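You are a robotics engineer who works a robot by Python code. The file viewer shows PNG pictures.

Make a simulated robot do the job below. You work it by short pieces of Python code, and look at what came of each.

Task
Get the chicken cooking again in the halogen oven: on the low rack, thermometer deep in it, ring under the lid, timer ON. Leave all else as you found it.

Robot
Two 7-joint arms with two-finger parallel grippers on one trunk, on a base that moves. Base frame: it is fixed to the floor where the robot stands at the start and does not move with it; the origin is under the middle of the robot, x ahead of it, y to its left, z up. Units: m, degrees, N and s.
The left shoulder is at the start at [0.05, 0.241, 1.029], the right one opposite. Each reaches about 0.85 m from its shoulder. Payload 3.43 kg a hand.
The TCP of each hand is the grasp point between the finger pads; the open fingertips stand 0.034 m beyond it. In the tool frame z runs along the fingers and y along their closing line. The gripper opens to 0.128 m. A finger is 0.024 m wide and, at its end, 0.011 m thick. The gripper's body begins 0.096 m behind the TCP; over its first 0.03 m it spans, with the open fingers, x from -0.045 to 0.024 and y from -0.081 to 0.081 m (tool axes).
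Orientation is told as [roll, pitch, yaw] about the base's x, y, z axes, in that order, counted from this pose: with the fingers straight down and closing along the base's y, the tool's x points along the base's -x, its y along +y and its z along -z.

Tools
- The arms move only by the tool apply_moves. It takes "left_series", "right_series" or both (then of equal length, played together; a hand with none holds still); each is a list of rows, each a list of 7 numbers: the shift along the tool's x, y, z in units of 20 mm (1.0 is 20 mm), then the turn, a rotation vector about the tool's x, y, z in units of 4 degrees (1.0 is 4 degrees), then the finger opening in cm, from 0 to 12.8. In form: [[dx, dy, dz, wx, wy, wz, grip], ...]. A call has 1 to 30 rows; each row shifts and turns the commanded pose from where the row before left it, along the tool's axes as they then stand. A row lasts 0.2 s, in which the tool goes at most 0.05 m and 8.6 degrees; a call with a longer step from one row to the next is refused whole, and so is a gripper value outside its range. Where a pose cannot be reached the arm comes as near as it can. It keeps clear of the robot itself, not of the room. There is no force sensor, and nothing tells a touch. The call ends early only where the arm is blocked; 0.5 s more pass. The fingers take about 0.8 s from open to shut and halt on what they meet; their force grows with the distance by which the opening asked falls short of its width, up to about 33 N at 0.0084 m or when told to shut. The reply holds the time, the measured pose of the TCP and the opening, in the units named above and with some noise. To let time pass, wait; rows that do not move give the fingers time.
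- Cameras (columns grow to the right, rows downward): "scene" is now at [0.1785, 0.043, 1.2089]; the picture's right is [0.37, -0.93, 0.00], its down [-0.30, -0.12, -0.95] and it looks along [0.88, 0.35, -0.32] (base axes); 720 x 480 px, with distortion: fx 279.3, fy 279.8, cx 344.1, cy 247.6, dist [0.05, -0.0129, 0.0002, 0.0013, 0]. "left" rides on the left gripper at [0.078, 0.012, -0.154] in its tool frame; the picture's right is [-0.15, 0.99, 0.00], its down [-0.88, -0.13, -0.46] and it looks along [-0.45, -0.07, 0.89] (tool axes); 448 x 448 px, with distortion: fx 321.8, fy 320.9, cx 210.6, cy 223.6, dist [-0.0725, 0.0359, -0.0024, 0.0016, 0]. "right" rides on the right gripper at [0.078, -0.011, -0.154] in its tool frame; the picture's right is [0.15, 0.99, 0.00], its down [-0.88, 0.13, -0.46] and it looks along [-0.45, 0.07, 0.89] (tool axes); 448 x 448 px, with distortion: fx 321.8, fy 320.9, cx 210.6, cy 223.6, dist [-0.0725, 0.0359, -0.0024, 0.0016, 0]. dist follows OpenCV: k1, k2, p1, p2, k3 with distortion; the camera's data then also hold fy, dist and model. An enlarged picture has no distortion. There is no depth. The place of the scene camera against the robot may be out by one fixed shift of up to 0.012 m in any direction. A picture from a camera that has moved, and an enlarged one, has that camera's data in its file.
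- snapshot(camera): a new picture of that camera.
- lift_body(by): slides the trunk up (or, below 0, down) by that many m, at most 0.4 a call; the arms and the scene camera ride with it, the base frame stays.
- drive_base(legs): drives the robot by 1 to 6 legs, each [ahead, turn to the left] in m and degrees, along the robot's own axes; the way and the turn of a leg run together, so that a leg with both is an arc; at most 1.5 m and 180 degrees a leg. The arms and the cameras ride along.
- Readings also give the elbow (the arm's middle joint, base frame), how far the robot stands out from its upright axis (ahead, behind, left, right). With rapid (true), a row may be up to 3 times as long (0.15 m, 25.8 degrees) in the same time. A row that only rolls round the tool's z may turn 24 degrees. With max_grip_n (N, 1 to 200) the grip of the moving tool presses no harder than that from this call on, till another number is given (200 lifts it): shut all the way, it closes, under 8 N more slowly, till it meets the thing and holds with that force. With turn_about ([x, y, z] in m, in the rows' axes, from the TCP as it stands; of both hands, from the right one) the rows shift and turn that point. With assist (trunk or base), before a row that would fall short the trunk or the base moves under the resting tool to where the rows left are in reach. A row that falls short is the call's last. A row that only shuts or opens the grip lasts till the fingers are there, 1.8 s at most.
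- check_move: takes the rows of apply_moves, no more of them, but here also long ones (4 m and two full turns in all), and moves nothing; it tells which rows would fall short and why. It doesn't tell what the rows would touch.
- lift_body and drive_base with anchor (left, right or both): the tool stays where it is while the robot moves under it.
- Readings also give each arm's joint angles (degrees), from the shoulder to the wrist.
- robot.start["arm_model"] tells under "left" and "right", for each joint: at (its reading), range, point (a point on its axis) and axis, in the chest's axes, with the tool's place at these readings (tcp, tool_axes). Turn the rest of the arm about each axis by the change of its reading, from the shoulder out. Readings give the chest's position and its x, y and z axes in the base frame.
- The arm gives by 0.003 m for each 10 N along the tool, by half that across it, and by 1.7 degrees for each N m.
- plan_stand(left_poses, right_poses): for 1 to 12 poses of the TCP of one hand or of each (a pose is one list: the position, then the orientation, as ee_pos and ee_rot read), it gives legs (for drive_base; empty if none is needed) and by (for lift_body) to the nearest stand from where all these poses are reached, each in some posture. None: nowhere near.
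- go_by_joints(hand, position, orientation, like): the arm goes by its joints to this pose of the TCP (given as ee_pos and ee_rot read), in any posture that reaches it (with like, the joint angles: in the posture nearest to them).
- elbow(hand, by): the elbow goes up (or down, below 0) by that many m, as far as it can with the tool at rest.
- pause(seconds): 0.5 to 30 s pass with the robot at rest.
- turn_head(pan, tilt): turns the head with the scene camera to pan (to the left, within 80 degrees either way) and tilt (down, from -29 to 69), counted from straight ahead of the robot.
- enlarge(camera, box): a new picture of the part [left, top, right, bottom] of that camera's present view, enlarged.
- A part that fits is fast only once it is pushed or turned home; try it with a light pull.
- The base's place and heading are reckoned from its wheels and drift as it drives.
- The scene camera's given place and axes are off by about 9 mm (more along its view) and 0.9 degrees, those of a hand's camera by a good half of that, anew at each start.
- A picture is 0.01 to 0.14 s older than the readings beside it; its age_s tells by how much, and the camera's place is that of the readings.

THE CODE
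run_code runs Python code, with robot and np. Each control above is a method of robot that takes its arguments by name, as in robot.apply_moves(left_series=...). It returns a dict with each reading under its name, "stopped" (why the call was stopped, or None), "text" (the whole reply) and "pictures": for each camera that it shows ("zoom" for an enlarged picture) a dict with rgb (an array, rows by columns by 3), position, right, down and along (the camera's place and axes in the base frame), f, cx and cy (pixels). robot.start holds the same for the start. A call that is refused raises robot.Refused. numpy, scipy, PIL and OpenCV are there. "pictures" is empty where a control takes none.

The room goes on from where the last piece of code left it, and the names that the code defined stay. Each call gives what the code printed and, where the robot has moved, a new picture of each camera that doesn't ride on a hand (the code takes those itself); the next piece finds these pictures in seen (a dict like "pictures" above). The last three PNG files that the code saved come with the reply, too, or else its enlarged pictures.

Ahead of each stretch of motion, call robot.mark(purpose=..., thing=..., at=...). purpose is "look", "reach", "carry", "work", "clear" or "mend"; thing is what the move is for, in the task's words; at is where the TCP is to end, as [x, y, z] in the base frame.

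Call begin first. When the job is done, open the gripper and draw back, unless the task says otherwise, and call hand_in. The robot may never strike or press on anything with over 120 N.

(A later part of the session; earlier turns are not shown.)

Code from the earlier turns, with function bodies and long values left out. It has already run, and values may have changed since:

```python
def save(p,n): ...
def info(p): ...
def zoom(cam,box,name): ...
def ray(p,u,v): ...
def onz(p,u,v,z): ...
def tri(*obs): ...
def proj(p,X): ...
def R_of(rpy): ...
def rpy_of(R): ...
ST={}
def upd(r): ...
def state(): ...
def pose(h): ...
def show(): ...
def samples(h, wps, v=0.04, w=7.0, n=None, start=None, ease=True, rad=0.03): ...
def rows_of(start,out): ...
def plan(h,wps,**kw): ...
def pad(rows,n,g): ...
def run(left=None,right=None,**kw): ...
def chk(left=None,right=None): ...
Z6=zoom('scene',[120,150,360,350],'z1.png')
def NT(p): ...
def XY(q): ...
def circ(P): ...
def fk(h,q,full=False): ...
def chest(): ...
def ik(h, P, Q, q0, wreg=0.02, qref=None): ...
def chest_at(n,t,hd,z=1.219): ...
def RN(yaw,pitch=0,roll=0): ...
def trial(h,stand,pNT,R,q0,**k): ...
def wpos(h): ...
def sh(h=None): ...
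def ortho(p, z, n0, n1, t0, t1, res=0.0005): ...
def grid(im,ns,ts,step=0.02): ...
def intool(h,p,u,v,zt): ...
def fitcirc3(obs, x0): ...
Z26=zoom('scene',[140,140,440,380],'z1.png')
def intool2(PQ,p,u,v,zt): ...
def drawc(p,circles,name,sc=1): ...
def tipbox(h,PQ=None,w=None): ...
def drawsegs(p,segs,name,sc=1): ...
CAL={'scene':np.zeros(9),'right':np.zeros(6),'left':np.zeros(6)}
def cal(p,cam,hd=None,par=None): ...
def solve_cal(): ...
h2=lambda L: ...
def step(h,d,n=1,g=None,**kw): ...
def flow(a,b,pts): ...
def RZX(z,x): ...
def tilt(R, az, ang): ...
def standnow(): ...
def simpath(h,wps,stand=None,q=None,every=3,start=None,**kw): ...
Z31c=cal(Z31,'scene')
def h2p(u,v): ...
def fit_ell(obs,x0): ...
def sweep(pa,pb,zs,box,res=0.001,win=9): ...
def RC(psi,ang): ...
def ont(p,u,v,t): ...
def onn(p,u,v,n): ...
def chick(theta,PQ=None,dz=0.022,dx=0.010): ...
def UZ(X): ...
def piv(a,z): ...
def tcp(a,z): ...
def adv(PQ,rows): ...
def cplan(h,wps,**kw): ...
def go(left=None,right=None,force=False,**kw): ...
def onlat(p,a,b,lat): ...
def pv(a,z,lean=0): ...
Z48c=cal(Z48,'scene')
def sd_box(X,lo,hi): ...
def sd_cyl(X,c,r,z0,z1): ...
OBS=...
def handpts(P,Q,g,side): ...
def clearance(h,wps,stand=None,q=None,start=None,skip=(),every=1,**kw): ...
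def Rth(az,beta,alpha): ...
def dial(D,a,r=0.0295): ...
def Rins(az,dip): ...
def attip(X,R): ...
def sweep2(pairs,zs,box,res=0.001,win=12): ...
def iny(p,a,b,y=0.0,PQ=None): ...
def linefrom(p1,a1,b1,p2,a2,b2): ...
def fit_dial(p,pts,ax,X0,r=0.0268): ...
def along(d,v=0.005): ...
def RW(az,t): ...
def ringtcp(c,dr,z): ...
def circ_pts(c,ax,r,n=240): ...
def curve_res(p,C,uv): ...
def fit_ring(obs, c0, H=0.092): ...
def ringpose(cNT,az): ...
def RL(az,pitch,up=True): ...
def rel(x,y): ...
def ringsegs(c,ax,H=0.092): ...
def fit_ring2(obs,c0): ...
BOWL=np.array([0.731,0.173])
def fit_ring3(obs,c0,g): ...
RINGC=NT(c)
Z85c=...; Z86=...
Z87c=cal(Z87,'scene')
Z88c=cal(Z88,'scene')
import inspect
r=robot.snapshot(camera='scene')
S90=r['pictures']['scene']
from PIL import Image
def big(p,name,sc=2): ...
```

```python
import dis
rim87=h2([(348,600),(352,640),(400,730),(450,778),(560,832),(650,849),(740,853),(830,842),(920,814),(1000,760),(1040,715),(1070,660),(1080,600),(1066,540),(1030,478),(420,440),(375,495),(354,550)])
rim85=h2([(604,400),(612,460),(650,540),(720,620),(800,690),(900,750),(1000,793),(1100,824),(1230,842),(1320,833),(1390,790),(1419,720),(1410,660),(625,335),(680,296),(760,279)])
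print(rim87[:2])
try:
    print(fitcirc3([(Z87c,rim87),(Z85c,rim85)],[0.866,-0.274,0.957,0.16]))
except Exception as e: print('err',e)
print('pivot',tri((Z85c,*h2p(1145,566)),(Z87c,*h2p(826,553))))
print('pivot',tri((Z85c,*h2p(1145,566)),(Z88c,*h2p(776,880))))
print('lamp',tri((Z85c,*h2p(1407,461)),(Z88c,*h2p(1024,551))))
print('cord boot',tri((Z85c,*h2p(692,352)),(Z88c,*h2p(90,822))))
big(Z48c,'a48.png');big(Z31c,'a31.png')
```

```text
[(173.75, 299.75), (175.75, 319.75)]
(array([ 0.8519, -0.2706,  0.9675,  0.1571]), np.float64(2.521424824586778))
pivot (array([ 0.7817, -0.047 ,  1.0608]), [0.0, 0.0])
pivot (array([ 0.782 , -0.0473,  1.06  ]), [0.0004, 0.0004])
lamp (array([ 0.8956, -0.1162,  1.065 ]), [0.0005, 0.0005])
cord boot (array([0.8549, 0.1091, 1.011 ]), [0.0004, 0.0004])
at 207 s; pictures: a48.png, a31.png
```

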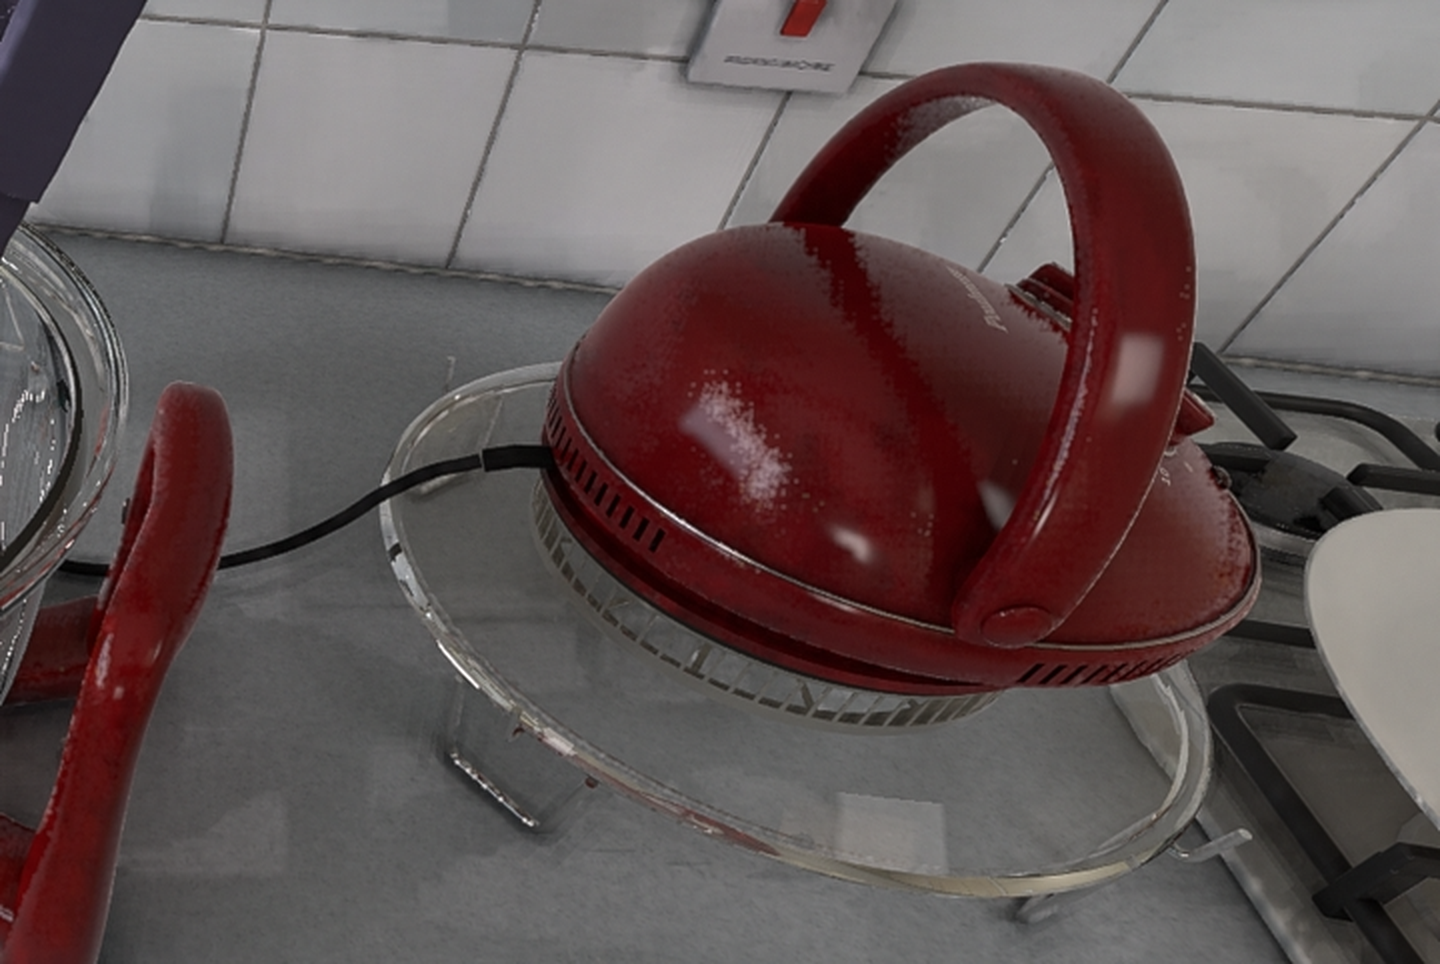

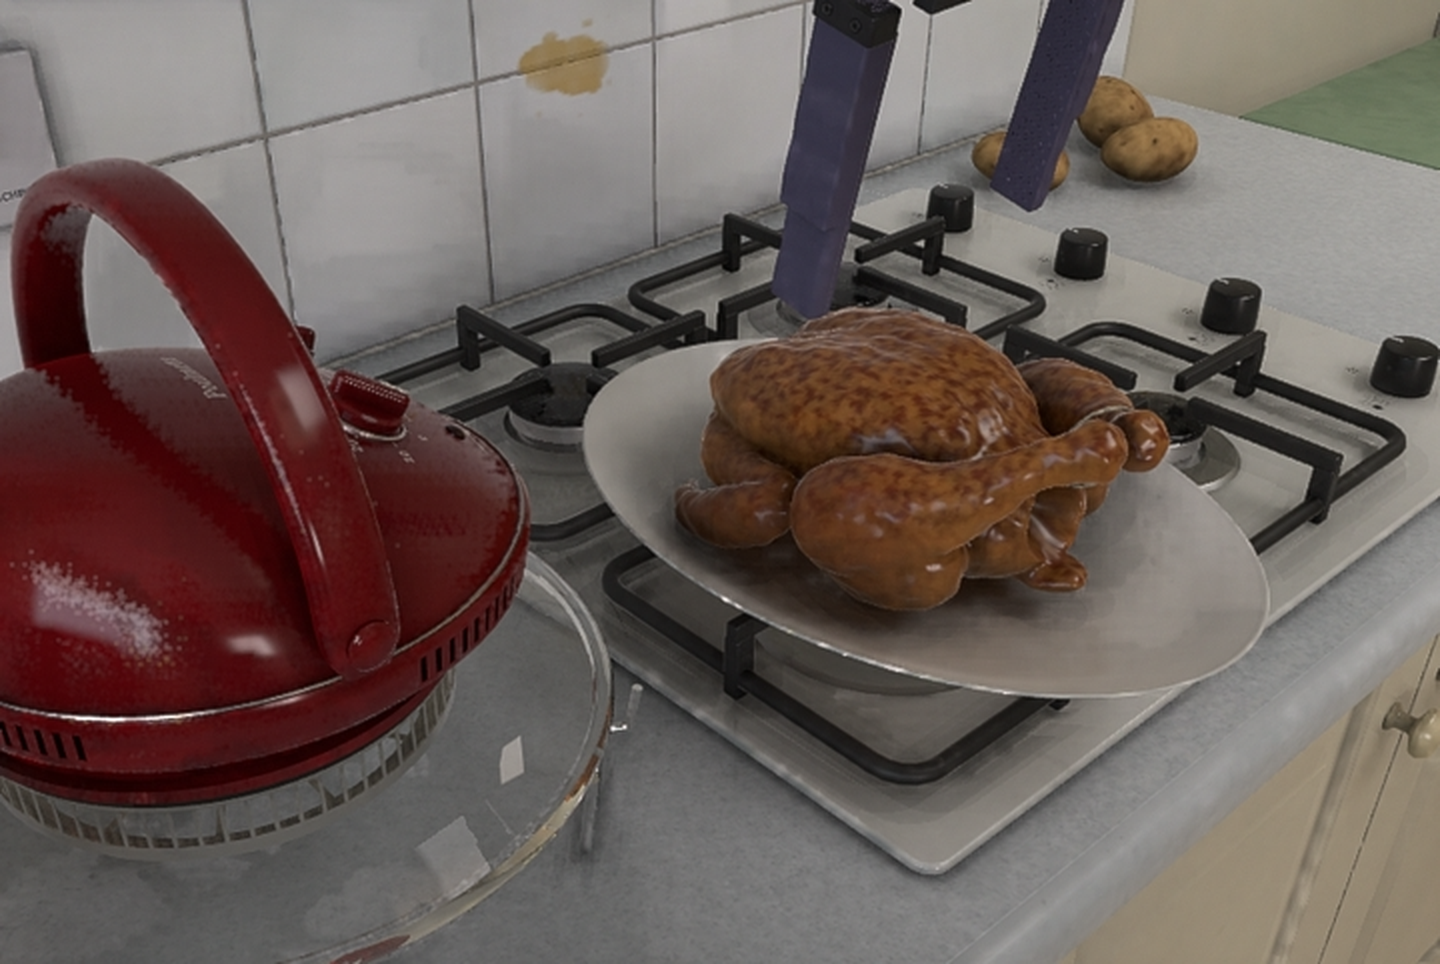

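```python
rim48=h2([(381,510),(395,580),(450,665),(530,738),(620,790),(720,835),(850,880),(980,895),(1090,890),(1170,845),(1208,785),(1212,740),(392,455),(430,402),(480,378),(550,362)])
rim31=h2([(612,690),(603,760),(570,820),(500,885),(420,935),(600,635),(560,580)])
for obs,nm in [([(Z87c,rim87)],'87'),([(Z85c,rim85)],'85'),([(Z48c,rim48)],'48'),([(Z87c,rim87),(Z48c,rim48)],'87+48'),([(Z87c,rim87),(Z85c,rim85),(Z48c,rim48)],'all')]:
    print(nm,fitcirc3(obs,[0.866,-0.274,0.957,0.16]))
def tn(*o):
    p,e=tri(*o); return NT(p),np.round(e,4)
print('pivot',tn((Z85c,*h2p(1145,566)),(Z88c,*h2p(776,880))))
print('pivot',tn((Z48c,*h2p(1015,625)),(Z88c,*h2p(776,880))))
print('pivot',tn((Z48c,*h2p(1015,625)),(Z31c,*h2p(370,645))))
print('pivot',tn((Z48c,*h2p(1015,625)),(Z31c,*h2p(370,645)),(Z85c,*h2p(1145,566)),(Z88c,*h2p(776,880))))
print('lamp',tn((Z85c,*h2p(1407,461)),(Z88c,*h2p(1024,551)),(Z48c,*h2p(1220,477)),(Z31c,*h2p(455,431))))
print('cord boot',tn((Z85c,*h2p(692,352)),(Z88c,*h2p(90,822)),(Z48c,*h2p(481,460))))
print('prong far',tn((Z85c,*h2p(697,264)),(Z88c,*h2p(84,636)),(Z48c,*h2p(451,357))))
print('prong near',tn((Z87c,*h2p(1095,661)),(Z48c,*h2p(1246,835)),(Z31c,*h2p(637,688))))
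print('foot',tn((Z87c,*h2p(572,905)),(Z48c,*h2p(533,826)),(Z85c,*h2p(709,686))), NT(onz(Z87c,*h2p(572,905),0.905)),NT(onz(Z85c,*h2p(709,686),0.905)),NT(onz(Z48c,*h2p(533,826),0.905)))
print(BOWL,RINGC)
```

```text
87 (array([ 1.1198, -0.3564,  0.722 ,  0.2528]), np.float64(1.4292828662268866))
85 (array([ 0.4769, -0.0862,  1.2987,  0.0234]), np.float64(2.608837381072709))
48 (array([ 0.6548, -0.1418,  1.1338,  0.0877]), np.float64(2.0564466227674267))
87+48 (array([ 0.8602, -0.2737,  0.9583,  0.1606]), np.float64(3.0456888187617728))
all (array([ 0.8611, -0.2744,  0.9586,  0.1609]), np.float64(3.906638477458745))
pivot (array([ 0.734 , -0.2739,  1.06  ]), array([0.0004, 0.0004]))
pivot (array([ 0.7367, -0.2755,  1.0562]), array([0.0005, 0.0005]))
pivot (array([ 0.7265, -0.2668,  1.0644]), array([0.0001, 0.0001]))
pivot (array([ 0.7349, -0.2736,  1.0581]), array([0.0008, 0.0024, 0.0016, 0.001 ]))
lamp (array([ 0.8258, -0.3744,  1.0617]), array([0.0018, 0.0009, 0.0008, 0.0022]))
cord boot (array([ 0.8613, -0.1468,  1.0006]), array([0.0015, 0.0013, 0.0016]))
prong far (array([ 0.9846, -0.1564,  0.9716]), array([0.0018, 0.001 , 0.0011]))
prong near (array([ 0.7324, -0.3862,  0.9786]), array([0.0016, 0.0009, 0.0019]))
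foot (array([ 0.7442, -0.183 ,  0.8994]), array([0.0007, 0.0014, 0.0021])) [ 0.7396 -0.1818  0.905 ] [ 0.7423 -0.1828  0.905 ] [ 0.7383 -0.1796  0.905 ]
[0.731 0.173] [0.7407 0.1791 1.0851]
at 207 s; pictures: none, as the robot has not moved
```

```python
from scipy.optimize import least_squares
def arch(par,side,rad,N=181):
    n,t,z,az,fold,a,b,w,th=par
    u=np.array([np.cos(np.radians(az)),np.sin(np.radians(az)),0]); v=np.array([-u[1],u[0],0]); k=np.array([0,0,1.])
    f=np.radians(fold); up=k*np.cos(f)+v*np.sin(f); sd=v*np.cos(f)-k*np.sin(f)
    ph=np.linspace(0,np.pi,N)
    P=np.array([n,t,z])+np.outer(-np.cos(ph)*(a+rad*th/2),u)+np.outer(np.sin(ph)*(b+rad*th/2),up)+side*w/2*sd
    return P
def projN(p,P):
    return np.array([proj(p,XY(x)) for x in P])
def projM(p,PN):
    c,s=np.cos(np.radians(17)),np.sin(np.radians(17))
    X=np.c_[c*PN[:,0]-s*PN[:,1],s*PN[:,0]+c*PN[:,1],PN[:,2]]-p['position']
    z=X@p['along']; return np.c_[p['f']*(X@p['right'])/z+p['cx'],p['f']*(X@p['down'])/z+p['cy']]
print(projM(Z88c,np.array([[0.735,-0.274,1.058]])),proj(Z88c,XY([0.735,-0.274,1.058])))
def dcurve(C,pts):
    out=[]
    A=C[:-1];B=C[1:];D=B-A
    for q in pts:
        s=np.clip(((q-A)*D).sum(1)/(D*D).sum(1),0,1); out.append(np.min(np.linalg.norm(A+D*s[:,None]-q,axis=1)))
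    return np.array(out)
E=[(Z88c,-1,1,[(832,800),(832,700),(820,560),(795,400),(770,305),(730,205),(690,120),(650,70)]),
   (Z88c,1,-1,[(697,820),(690,700),(668,520),(640,350),(610,250),(570,160),(540,115)]),
   (Z88c,-1,-1,[(557,150),(545,200),(535,300)]),
   (Z88c,1,1,[(443,310),(445,200),(460,130),(490,75)]),
   (Z48c,-1,1,[(1085,585),(1140,505),(1180,410),(1195,300),(1185,200),(1150,120),(1100,80)]),
   (Z48c,1,-1,[(975,570),(1025,490),(1063,390),(1075,280),(1062,180),(1030,120),(990,98)]),
   (Z48c,-1,-1,[(940,120),(890,165),(845,222)]),
   (Z48c,1,1,[(772,220),(810,165),(870,105),(930,72)]),
   (Z85c,-1,1,[(1225,535),(1275,450),(1310,350),(1322,260),(1310,170),(1270,100)]),
   (Z85c,1,-1,[(1110,500),(1160,420),(1192,320),(1204,220),(1195,140),(1170,95)]),
   (Z85c,-1,-1,[(1130,112),(1090,145),(1055,188)]),
   (Z85c,1,1,[(987,177),(1020,125),(1070,80)])]
def res(par):
    r=[]
    for p,side,rad,pts in E:
        r+=list(dcurve(projM(p,arch(par,side,rad)),np.array(h2(pts)))/p['f']*500)
    r.append((par[0]-par[5]-par[8]/2-0.738)*500); r.append((par[2]-1.058)*500)
    return np.array(r)
s=least_squares(res,[0.857,-0.274,1.058,0,0,0.11,0.125,0.028,0.012],loss='soft_l1',x_scale=[.01,.01,.01,3,3,.01,.01,.01,.01])
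print(s.x, np.sqrt(np.mean(res(s.x)**2))); HP=s.x
print('apex',arch(HP,0,0)[90])
from PIL import ImageDraw
def overlay(p,curves,name,sc=2):
    im=Image.fromarray(p['rgb']); im=im.resize((im.width*sc,im.height*sc),Image.LANCZOS); d=ImageDraw.Draw(im)
    for C,col in curves:
        uv=(projM(p,np.array(C))+0.5)*sc-0.5
        d.line([tuple(x) for x in uv],fill=col,width=1)
    im.save(name)
cur=[(arch(HP,a,b),c) for a,b,c in [(1,1,'yellow'),(1,-1,'cyan'),(-1,1,'lime'),(-1,-1,'white')]]
overlay(Z88c,cur,'o88.png');overlay(Z31c,cur,'o31.png')
```

```text
[[386.432  440.8831]] [[386.432  440.8831]]
[ 0.8592 -0.2779  1.0612 -1.3645 -0.2946  0.1162  0.1143  0.026   0.0071] 1.0047674601093408
apex [ 0.8592 -0.2785  1.1756]
at 207 s; pictures: o88.png, o31.png
```

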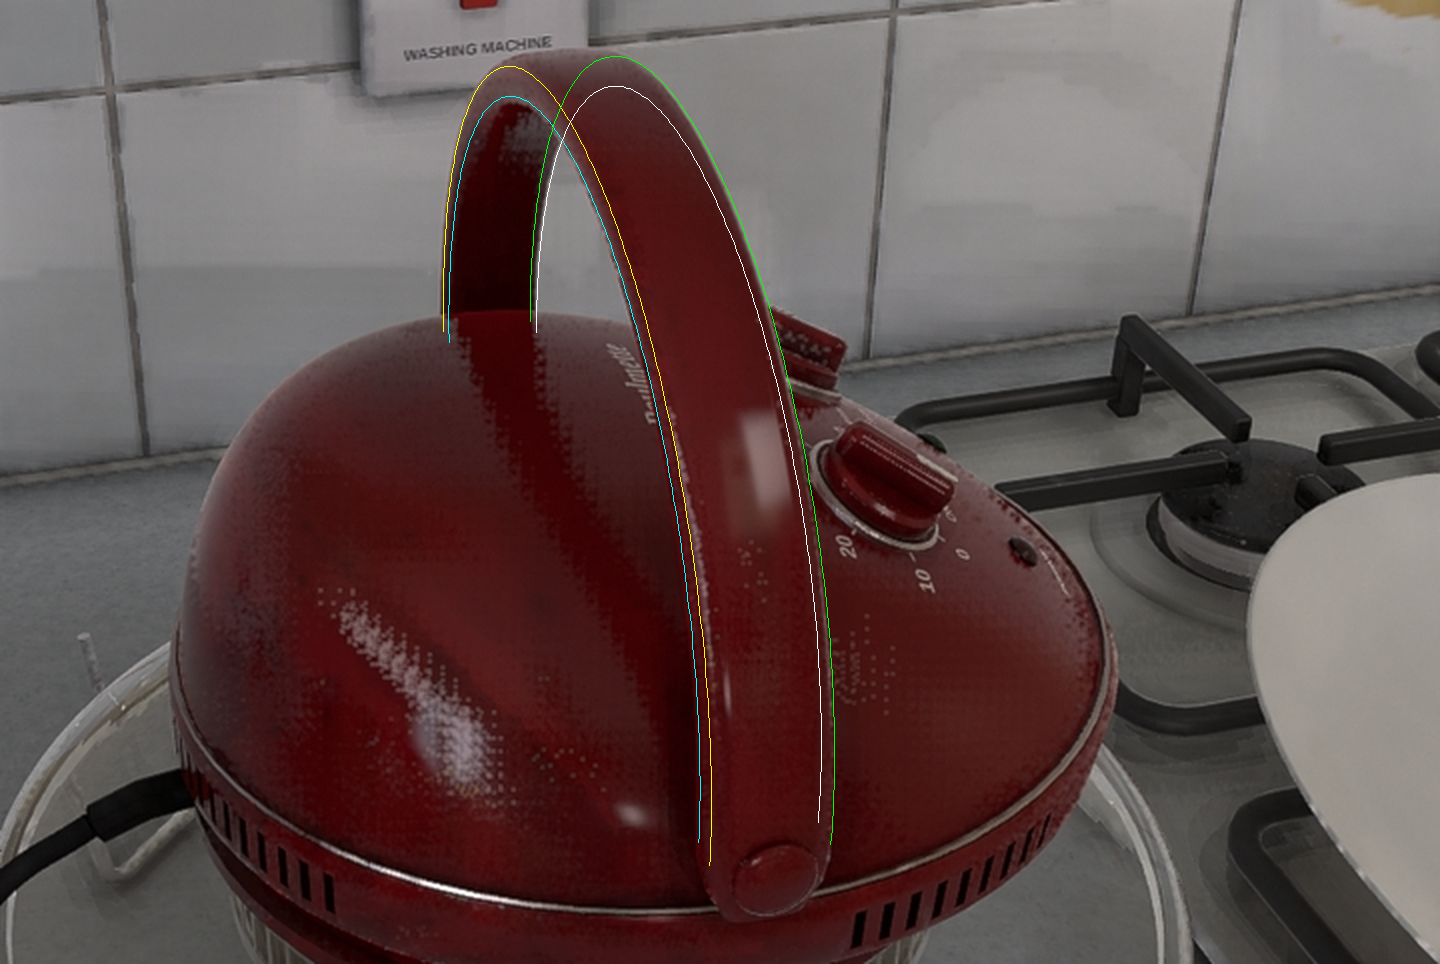

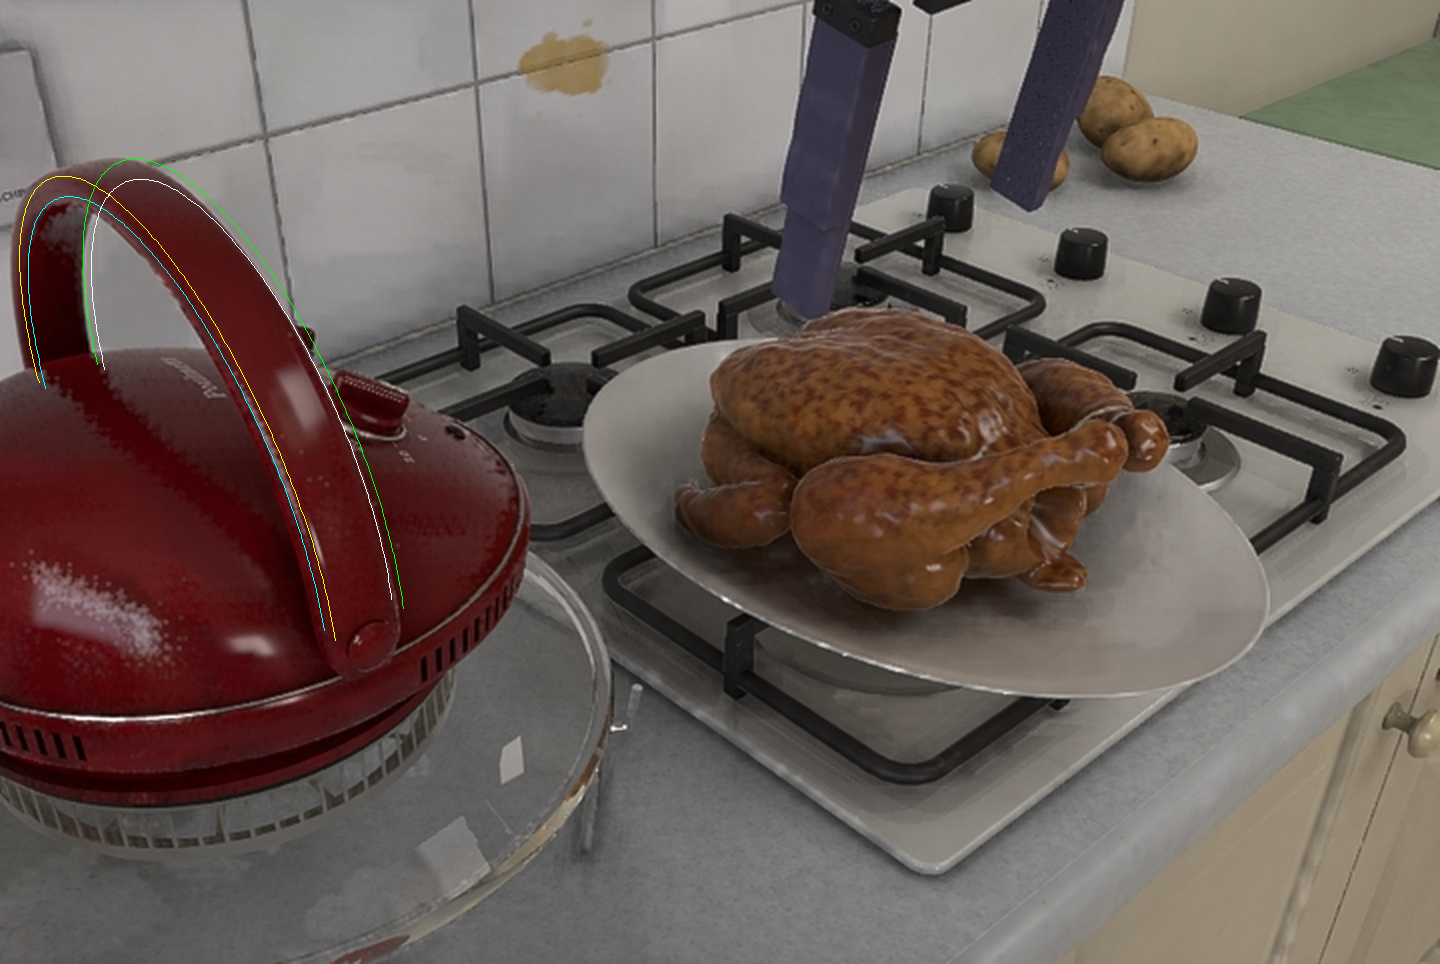

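```python
names=[k for k in globals() if k.startswith('Z') and k[1:].isdigit()]
names=sorted(names,key=lambda s:int(s[1:]))
tgt=XY([1.0,0.25,0.92]); good=[]
for k in names:
    p=globals()[k]
    if not isinstance(p,dict) or 'rgb' not in p: continue
    if (tgt-p['position'])@p['along']<=0: continue
    uv=projM(p,np.array([[1.0,0.25,0.92]]))[0]
    H,W=p['rgb'].shape[:2]
    if 0<uv[0]<W and 0<uv[1]<H: good.append(k); print(k,NT(p['position']),round(p['f']),uv.round())
W=Image.new('RGB',(360*4,241*((len(good)+3)//4)))
for i,k in enumerate(good):
    im=Image.fromarray(globals()[k]['rgb']).resize((360,241)); ImageDraw.Draw(im).text((3,3),k,fill='yellow'); W.paste(im,(360*(i%4),241*(i//4)))
W.save('sheet.png')
```

```text
Z2 [0.1588 0.0511 1.2068] 679 [312. 213.]
Z6 [ 0.1789 -0.0205  1.3762] 679 [411. 225.]
Z11 [0.1481 0.0606 1.386 ] 1359 [353. 453.]
Z26 [0.4054 0.027  1.3557] 568 [403. 144.]
Z27 [0.4054 0.027  1.3557] 1504 [507. 222.]
Z28 [0.4052 0.027  1.3561] 757 [419.  31.]
Z29 [0.4053 0.027  1.356 ] 568 [403. 144.]
Z37 [0.4064 0.0275 1.3534] 459 [450. 288.]
Z38 [0.4083 0.028  1.3533] 568 [413. 163.]
Z39 [0.4074 0.0279 1.3535] 568 [413. 164.]
Z41 [0.4054 0.0286 1.3539] 568 [414. 164.]
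Z43 [0.4084 0.0281 1.3533] 568 [413. 163.]
Z44 [0.4075 0.0283 1.3533] 568 [413. 163.]
Z45 [0.4081 0.0281 1.3534] 568 [413. 163.]
Z47 [0.4071 0.0276 1.3526] 568 [413. 163.]
Z51 [0.3989 0.0542 1.3531] 797 [391. 172.]
Z52 [0.3984 0.0542 1.3532] 797 [391. 172.]
Z53 [0.3988 0.0542 1.3521] 797 [391. 171.]
Z54 [0.3985 0.0539 1.3522] 1230 [320. 178.]
Z55 [0.3967 0.05   1.3528] 1230 [317. 179.]
Z56 [0.3988 0.0535 1.3521] 1230 [320. 177.]
Z57 [0.3988 0.0535 1.3521] 592 [383. 127.]
Z58 [0.3988 0.0542 1.3522] 1230 [320. 178.]
Z60 [0.3987 0.0538 1.3522] 1229 [168.  47.]
Z61 [0.3987 0.0542 1.3522] 1229 [168.  47.]
Z62 [0.3987 0.0542 1.3522] 1229 [168.  47.]
Z63 [0.3985 0.0543 1.3542] 1041 [253. 115.]
Z64 [0.3986 0.0535 1.3543] 904 [347. 196.]
Z65 [0.3994 0.0542 1.354 ] 904 [347. 196.]
Z66 [0.3991 0.0541 1.3528] 904 [347. 194.]
Z67 [0.3987 0.0543 1.3536] 798 [448. 229.]
Z68 [0.3985 0.0541 1.3536] 798 [448. 229.]
Z69 [0.3983 0.0539 1.3537] 798 [448. 229.]
Z70 [0.3988 0.0542 1.3536] 798 [448. 229.]
Z71 [0.3987 0.0542 1.3525] 1229 [408.  91.]
Z76 [ 0.4069 -0.0437  1.3648] 593 [231. 235.]
Z77 [ 0.4069 -0.0437  1.3648] 847 [482. 158.]
Z78 [ 0.407  -0.0435  1.3648] 618 [438. 267.]
Z79 [ 0.4065 -0.0436  1.365 ] 847 [483. 143.]
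Z80 [ 0.4052 -0.0443  1.3654] 648 [470. 235.]
Z82 [ 0.4066 -0.0437  1.3649] 1352 [198. 132.]
Z83 [ 0.4066 -0.0437  1.3649] 648 [470. 235.]
Z84 [ 0.4066 -0.0438  1.3649] 648 [470. 235.]
Z85 [ 0.4066 -0.0437  1.3649] 495 [68. 92.]
Z86 [ 0.4066 -0.0437  1.3649] 546 [448. 198.]
at 207 s; pictures: none, as the robot has not moved
```

```python
big(Z6,'a6.png');big(Z26,'a26.png');big(Z86,'a86.png')
```

```text
at 207 s; pictures: a6.png, a26.png, a86.png
```

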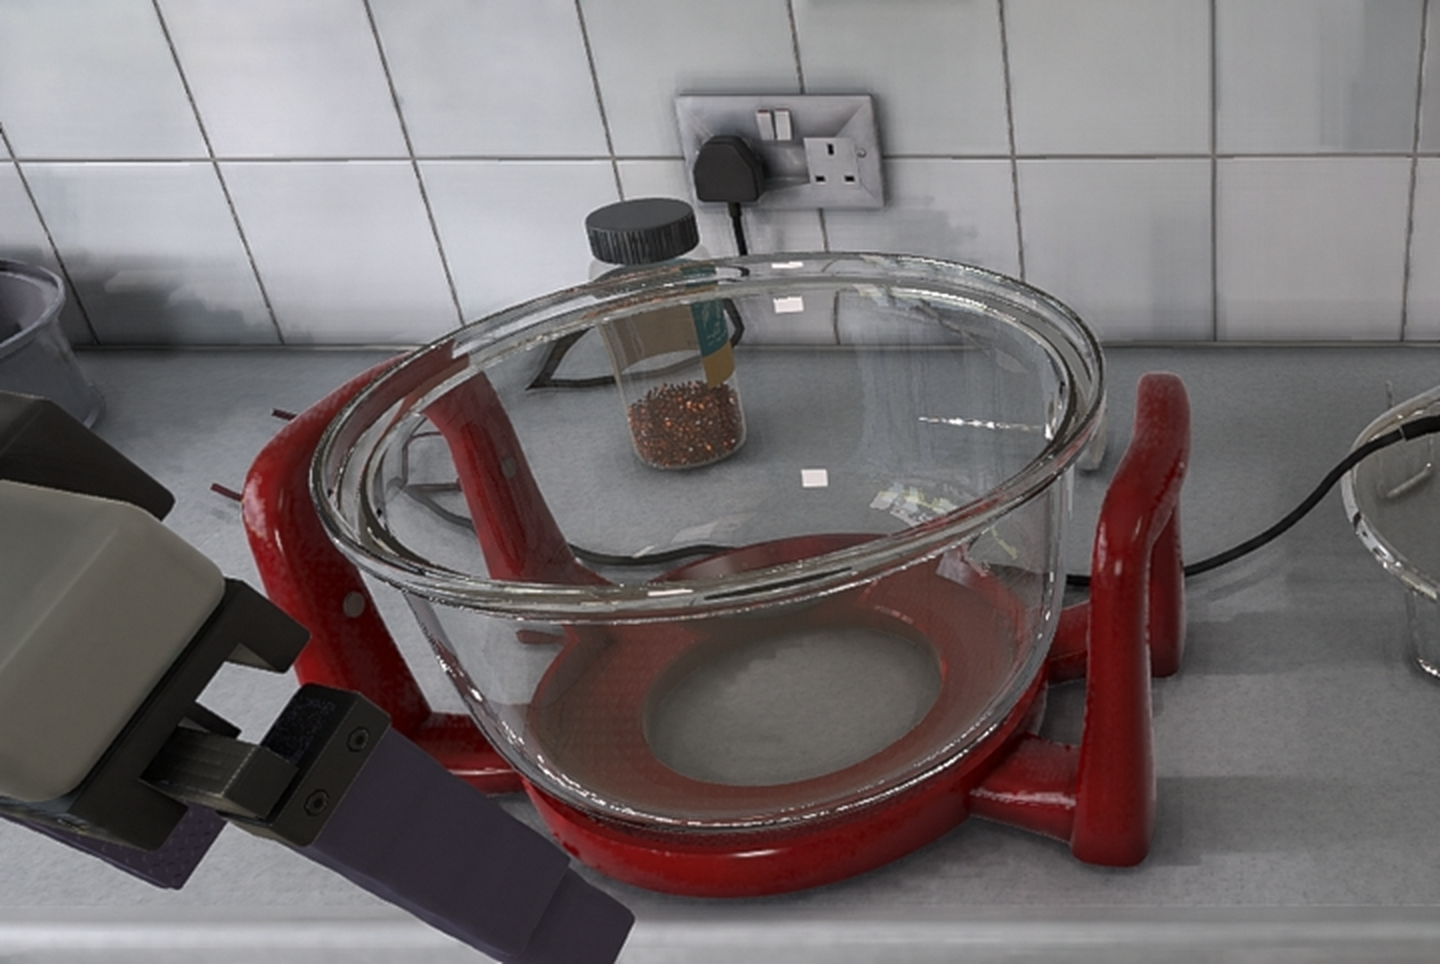

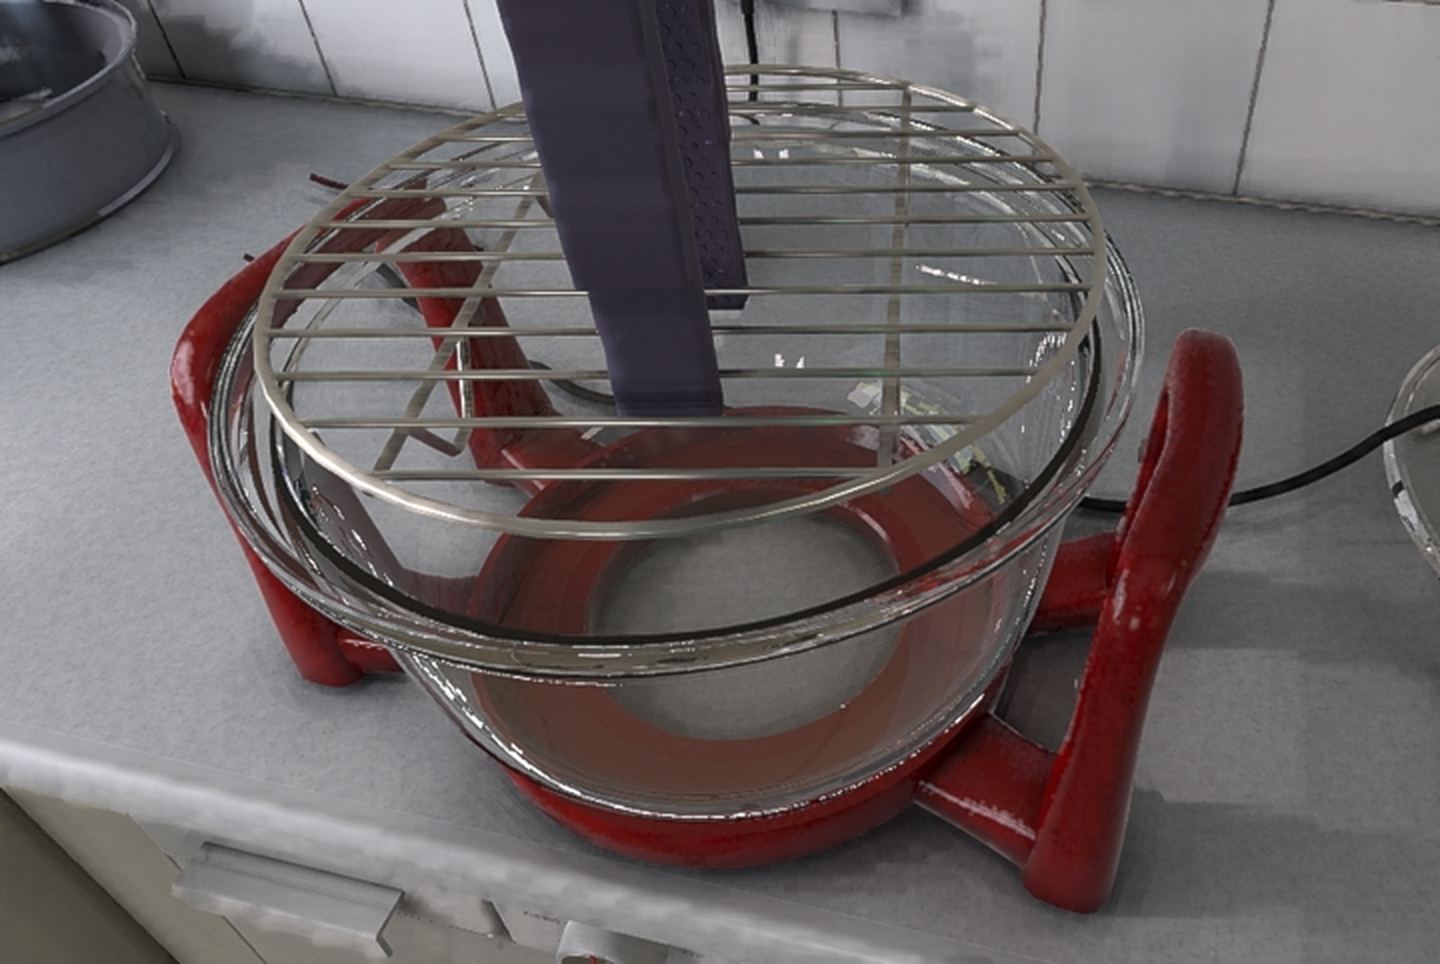

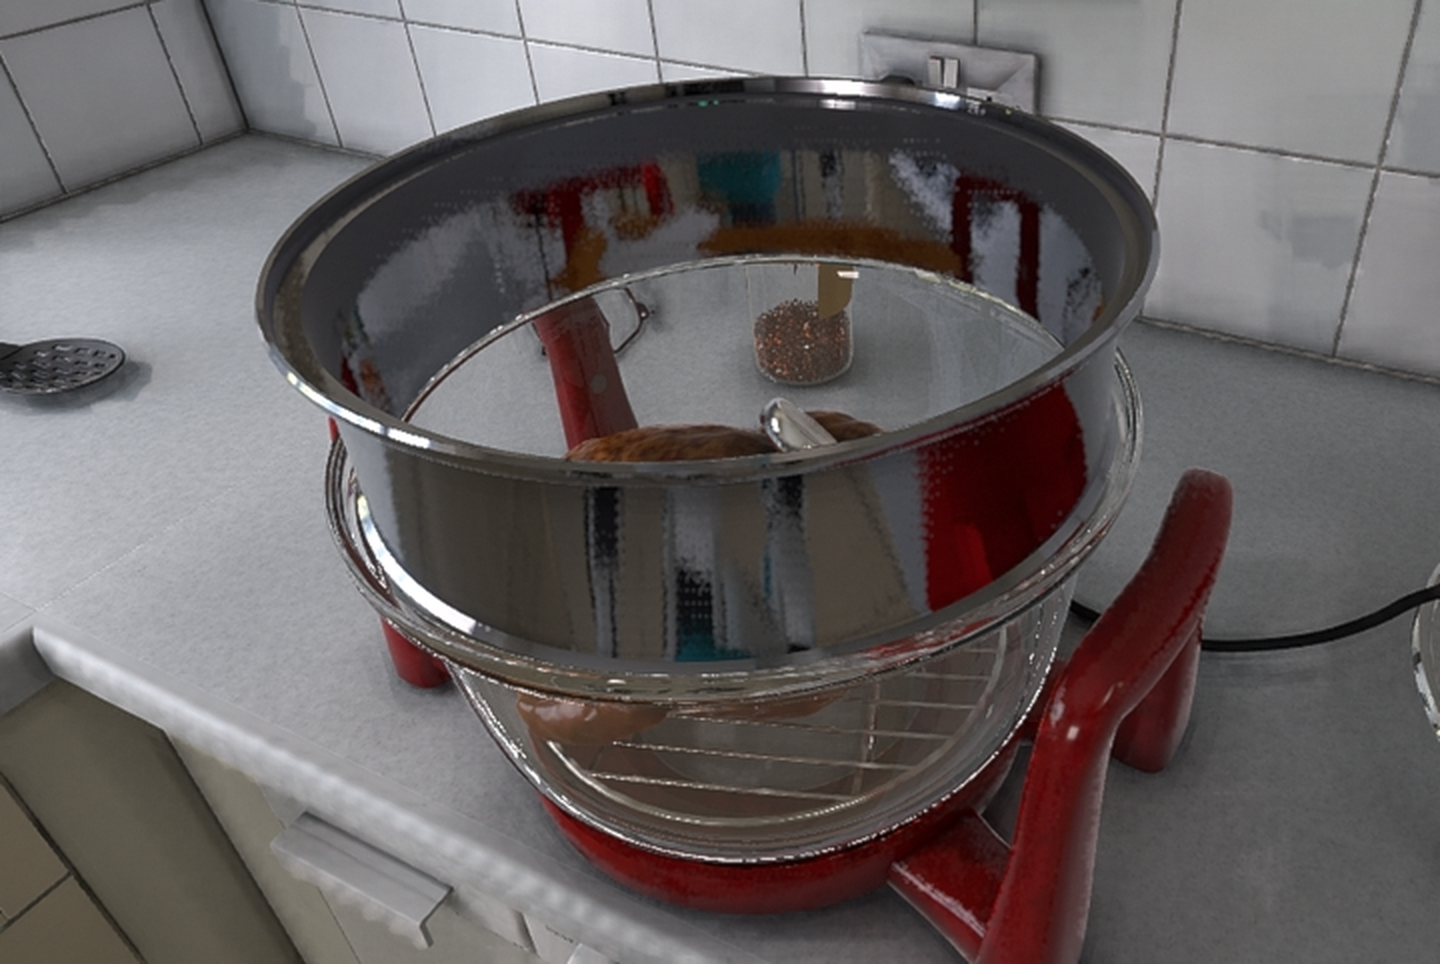

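```python
LIDC=np.array([0.858,-0.275])
def fit_fixed(obs,c,x0):
    def res(x):
        ph=np.linspace(0,2*np.pi,241); C=np.c_[c[0]+x[1]*np.cos(ph),c[1]+x[1]*np.sin(ph),np.full_like(ph,x[0])]
        return np.concatenate([dcurve(projM(p,C),np.array(pts)) for p,pts in obs])
    s=least_squares(res,x0,x_scale=0.01); return s.x,np.sqrt(np.mean(s.fun**2))
print('rim',fit_fixed([(Z87c,rim87),(Z85c,rim85)],LIDC,[0.96,0.16]))
g87=h2([(500,590),(520,625),(570,662),(640,690),(720,697),(800,685),(870,650),(912,610)])
g85=h2([(740,425),(770,490),(850,565),(950,622),(1050,655),(1130,660),(1180,645)])
print('guard',fit_fixed([(Z87c,g87),(Z85c,g85)],LIDC,[0.95,0.09]))
print(np.round(RL(0,20),3))
st=standnow()
APEX=np.array([0.859,-0.278,1.176])
for stand in [st,(0.24,-0.088,-10,1.2175),(0.24,-0.15,0,1.2175)]:
  for pit in (15,25,35):
    print(stand,pit)
    q0=[103,-20,-90,61,-137,81,84]
    for P,az in [(APEX,-2),([0.80,-0.2,1.32],-25),([0.735,-0.1,1.42],-55),([0.739,0.177,1.42],-60),([0.739,0.177,1.385],-60)]:
        o=trial('left',stand,np.array(P),RL(az,pit),q0); print('   ',az,o)
        try: q0=o[0]
        except: pass
```

```text
1.      59.1428  17.2594 136.824 ]
left [0.739 0.177 1.42 ] q [167.   8. 144. 129. 107.  87. 169.] err 0.116 56.2 elbow [0.372 0.205 1.512] wrist [0.525 0.324 1.281]
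    -60 [167.       7.792  144.     128.7783 106.9399  87.4908 169.    ]
left [0.739 0.177 1.385] q [167.  10. 144. 131. 105.  85. 169.] err 0.107 52.1 elbow [0.372 0.215 1.51 ] wrist [0.516 0.323 1.269]
    -60 [167.       9.6618 144.     130.9851 105.1065  84.8851 169.    ]
(np.float64(0.2352802342018546), np.float64(-0.08824517773748575), -0.5, 1.2175) 35
left [ 0.859 -0.278  1.176] q [ 104.  -20.  -90.   53. -130.   76.   76.] err 0.006 2.0 elbow [0.563 0.025 1.284] wrist [ 0.663 -0.257  1.309]
    -2 [ 103.5363  -20.      -89.9946   53.3317 -130.0658   75.8215   76.4523]
left [ 0.8  -0.2   1.32] q [143. -20. 144. 130. 120. 112. 169.] err 0.292 70.9 elbow [0.477 0.056 1.443] wrist [0.563 0.25  1.23 ]
    -25 [142.9479 -20.     144.     130.3655 119.9623 112.     169.    ]
left [ 0.735 -0.1    1.42 ] q [167. 144. 144. 141.  66.  16. 128.] err 0.323 63.7 elbow [0.247 0.326 0.963] wrist [0.43  0.097 1.031]
    -55 [167.     144.     144.     141.      66.423   15.6863 127.8165]
left [0.739 0.177 1.42 ] q [167.   4. 144. 128. 108.  82. 169.] err 0.119 59.5 elbow [0.373 0.184 1.515] wrist [0.531 0.318 1.297]
    -60 [167.       3.7475 144.     127.6608 108.2858  82.4471 169.    ]
left [0.739 0.177 1.385] q [167.   5. 144. 130. 107.  80. 169.] err 0.110 55.4 elbow [0.373 0.192 1.514] wrist [0.522 0.316 1.284]
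    -60 [167.       5.2398 144.     130.0606 106.5023  80.1409 169.    ]
(0.24, -0.088, -10, 1.2175) 15
left [ 0.859 -0.278  1.176] q [ 101.   -8. -100.   75. -151.   87.   97.] err 0.000 0.0 elbow [0.615 0.028 1.274] wrist [ 0.631 -0.27   1.237]
    -2 [ 101.4242   -7.8895 -100.1305   74.7182 -151.1759   86.5765   97.4405]
left [ 0.8  -0.2   1.32] q [143. -20. 144. 131. 130. 112. 169.] err 0.216 64.3 elbow [0.504 0.014 1.442] wrist [0.618 0.191 1.228]
    -25 [142.6023 -20.     144.     130.6533 130.4363 112.     169.    ]
left [ 0.735 -0.1    1.42 ] q [167. 144. 144. 141.  64.  27. 129.] err 0.286 51.5 elbow [0.32  0.318 0.963] wrist [0.463 0.063 1.031]
    -55 [167.     144.     144.     141.      64.2985  26.7405 128.9197]
left [0.739 0.177 1.42 ] q [167.  20. 144. 132. 110.  93. 169.] err 0.117 50.4 elbow [0.431 0.244 1.493] wrist [0.578 0.286 1.234]
    -60 [167.      20.2607 144.     131.6269 110.2313  92.6909 169.    ]
left [0.739 0.177 1.385] q [167.  22. 142. 133. 108.  90. 169.] err 0.106 46.4 elbow [0.431 0.25  1.491] wrist [0.567 0.289 1.225]
    -60 [167.      21.504  142.3964 133.359  107.5802  90.3535 169.    ]
(0.24, -0.088, -10, 1.2175) 25
left [ 0.859 -0.278  1.176] q [ 102.   -8.  -95.   71. -142.   85.   90.] err 0.000 0.0 elbow [0.614 0.028 1.28 ] wrist [ 0.645 -0.271  1.276]
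    -2 [ 102.2259   -7.7678  -94.5948   70.6471 -141.5451   85.3626   89.8081]
left [ 0.8  -0.2   1.32] q [145. -20. 144. 135. 128. 110. 169.] err 0.228 66.2 elbow [0.496 0.015 1.449] wrist [0.597 0.193 1.229]
    -25 [144.5969 -20.     144.     134.8427 128.4992 110.4269 169.    ]
left [ 0.735 -0.1    1.42 ] q [167. 144. 144. 141.  70.  25. 122.] err 0.292 58.6 elbow [0.32  0.318 0.963] wrist [0.463 0.063 1.031]
    -55 [167.     144.     144.     141.      69.526   25.3325 122.3433]
left [0.739 0.177 1.42 ] q [167.  11. 136. 132. 107.  93. 169.] err 0.122 54.6 elbow [0.425 0.2   1.508] wrist [0.561 0.303 1.26 ]
    -60 [167.      11.3492 135.6625 132.0943 107.205   92.6315 169.    ]
left [0.739 0.177 1.385] q [167.  13. 136. 134. 106.  90. 169.] err 0.111 50.3 elbow [0.426 0.21  1.505] wrist [0.554 0.301 1.249]
    -60 [167.      13.2253 135.787  133.8776 105.5303  89.5549 169.    ]
(0.24, -0.088, -10, 1.2175) 35
left [ 0.859 -0.278  1.176] q [ 103.   -9.  -89.   64. -133.   85.   81.] err 0.000 0.0 elbow [0.611 0.023 1.284] wrist [ 0.666 -0.271  1.311]
    -2 [ 102.5752   -8.8538  -89.1327   63.7728 -132.6424   85.396    81.2343]
left [ 0.8  -0.2   1.32] q [147. -20. 144. 138. 127. 107. 169.] err 0.238 69.3 elbow [0.486 0.017 1.456] wrist [0.583 0.194 1.233]
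    -25 [147.0132 -20.     144.     137.5974 126.7325 106.9039 169.    ]
left [ 0.735 -0.1    1.42 ] q [167. 144. 144. 141.  76.  24. 115.] err 0.299 65.7 elbow [0.32  0.318 0.963] wrist [0.463 0.063 1.031]
    -55 [167.     144.     144.     141.      75.5527  24.2563 114.7244]
left [0.739 0.177 1.42 ] q [167.   3. 129. 132. 104.  91. 169.] err 0.126 58.4 elbow [0.417 0.16  1.515] wrist [0.546 0.314 1.291]
    -60 [167.       3.408  128.5604 131.9    103.6113  90.8552 169.    ]
left [0.739 0.177 1.385] q [167.   6. 130. 134. 103.  87. 169.] err 0.116 54.1 elbow [0.419 0.172 1.514] wrist [0.542 0.308 1.276]
    -60 [167.       5.6167 130.2058 133.9447 103.1472  87.3165 169.    ]
(0.24, -0.15, 0, 1.2175) 15
left [ 0.859 -0.278  1.176] q [ 101.   -9.  -99.   79. -153.   82.   96.] err 0.000 0.0 elbow [0.588 0.025 1.274] wrist [ 0.631 -0.27   1.237]
    -2 [ 101.3145   -8.6206  -98.8562   78.647  -152.713    81.696    96.0566]
left [ 0.8  -0.2   1.32] q [143. -20. 144. 128. 124. 112. 169.] err 0.233 62.4 elbow [ 0.481 -0.004  1.443] wrist [0.577 0.191 1.235]
    -25 [142.8409 -20.     144.     127.7962 124.3164 112.     169.    ]
left [ 0.735 -0.1    1.42 ] q [167. 144. 144. 141.  58.  23. 139.] err 0.295 52.4 elbow [0.248 0.264 0.963] wrist [0.433 0.037 1.031]
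    -55 [167.     144.     144.     141.      57.9475  22.883  138.5867]
left [0.739 0.177 1.42 ] q [167.  17. 144. 125. 105.  88. 169.] err 0.110 54.8 elbow [0.372 0.195 1.499] wrist [0.53  0.292 1.262]
    -60 [167.      17.4383 144.     125.2501 105.4312  88.2683 169.    ]
left [0.739 0.177 1.385] q [167.  20. 144. 127. 103.  85. 169.] err 0.101 50.9 elbow [0.371 0.207 1.494] wrist [0.523 0.29  1.249]
    -60 [167.      19.7358 144.     127.0612 103.449   85.4035 169.    ]
(0.24, -0.15, 0, 1.2175) 25
left [ 0.859 -0.278  1.176] q [ 102.   -9.  -93.   74. -142.   81.   88.] err 0.000 0.0 elbow [0.587 0.024 1.28 ] wrist [ 0.645 -0.271  1.276]
    -2 [ 102.2113   -8.7499  -93.4467   74.3247 -141.8794   80.6494   87.5809]
left [ 0.8  -0.2   1.32] q [144. -20. 144. 132. 123. 112. 169.] err 0.244 63.7 elbow [ 0.476 -0.004  1.447] wrist [0.554 0.19  1.231]
    -25 [144.1602 -20.     144.     132.4576 122.6253 112.     169.    ]
left [ 0.735 -0.1    1.42 ] q [167. 144. 144. 141.  63.  21. 131.] err 0.301 59.3 elbow [0.248 0.264 0.963] wrist [0.433 0.037 1.031]
    -55 [167.     144.     144.     141.      63.4829  21.163  131.0282]
left [0.739 0.177 1.42 ] q [167.  14. 144. 124. 107.  83. 169.] err 0.114 57.6 elbow [0.373 0.176 1.505] wrist [0.536 0.288 1.278]
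    -60 [167.      13.6355 144.     124.2347 106.7678  83.117  169.    ]
left [0.739 0.177 1.385] q [167.  16. 144. 126. 105.  80. 169.] err 0.104 53.6 elbow [0.372 0.185 1.502] wrist [0.528 0.286 1.265]
    -60 [167.      15.5133 144.     126.2591 104.8897  80.4435 169.    ]
(0.24, -0.15, 0, 1.2175) 35
left [ 0.859 -0.278  1.176] q [ 103.  -10.  -88.   67. -132.   81.   78.] err 0.000 0.0 elbow [0.584 0.017 1.284] wrist [ 0.666 -0.271  1.311]
    -2 [ 102.552   -10.1701  -88.0299   67.1191 -132.0042   81.2049   78.1263]
left [ 0.8  -0.2   1.32] q [146. -20. 144. 136. 121. 111. 169.] err 0.254 66.5 elbow [ 0.47  -0.004  1.452] wrist [0.539 0.189 1.231]
    -25 [145.5771 -20.     144.     135.7122 121.2378 110.5044 169.    ]
left [ 0.735 -0.1    1.42 ] q [167. 144. 144. 141.  70.  20. 122.] err 0.307 66.3 elbow [0.248 0.264 0.963] wrist [0.433 0.037 1.031]
    -55 [167.     144.     144.     141.      70.3386  19.7945 121.8328]
left [0.739 0.177 1.42 ] q [167.   9. 144. 123. 108.  77. 169.] err 0.119 60.3 elbow [0.374 0.153 1.51 ] wrist [0.542 0.281 1.296]
    -60 [167.       9.2966 144.     123.2576 108.1873  77.2639 169.    ]
left [0.739 0.177 1.385] q [167.  11. 144. 126. 106.  75. 169.] err 0.109 56.2 elbow [0.374 0.161 1.508] wrist [0.534 0.279 1.283]
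    -60 [167.      10.7639 144.     125.5126 106.3949  74.8458 169.    ]
at 207 s; pictures: none, as the robot has not moved
```

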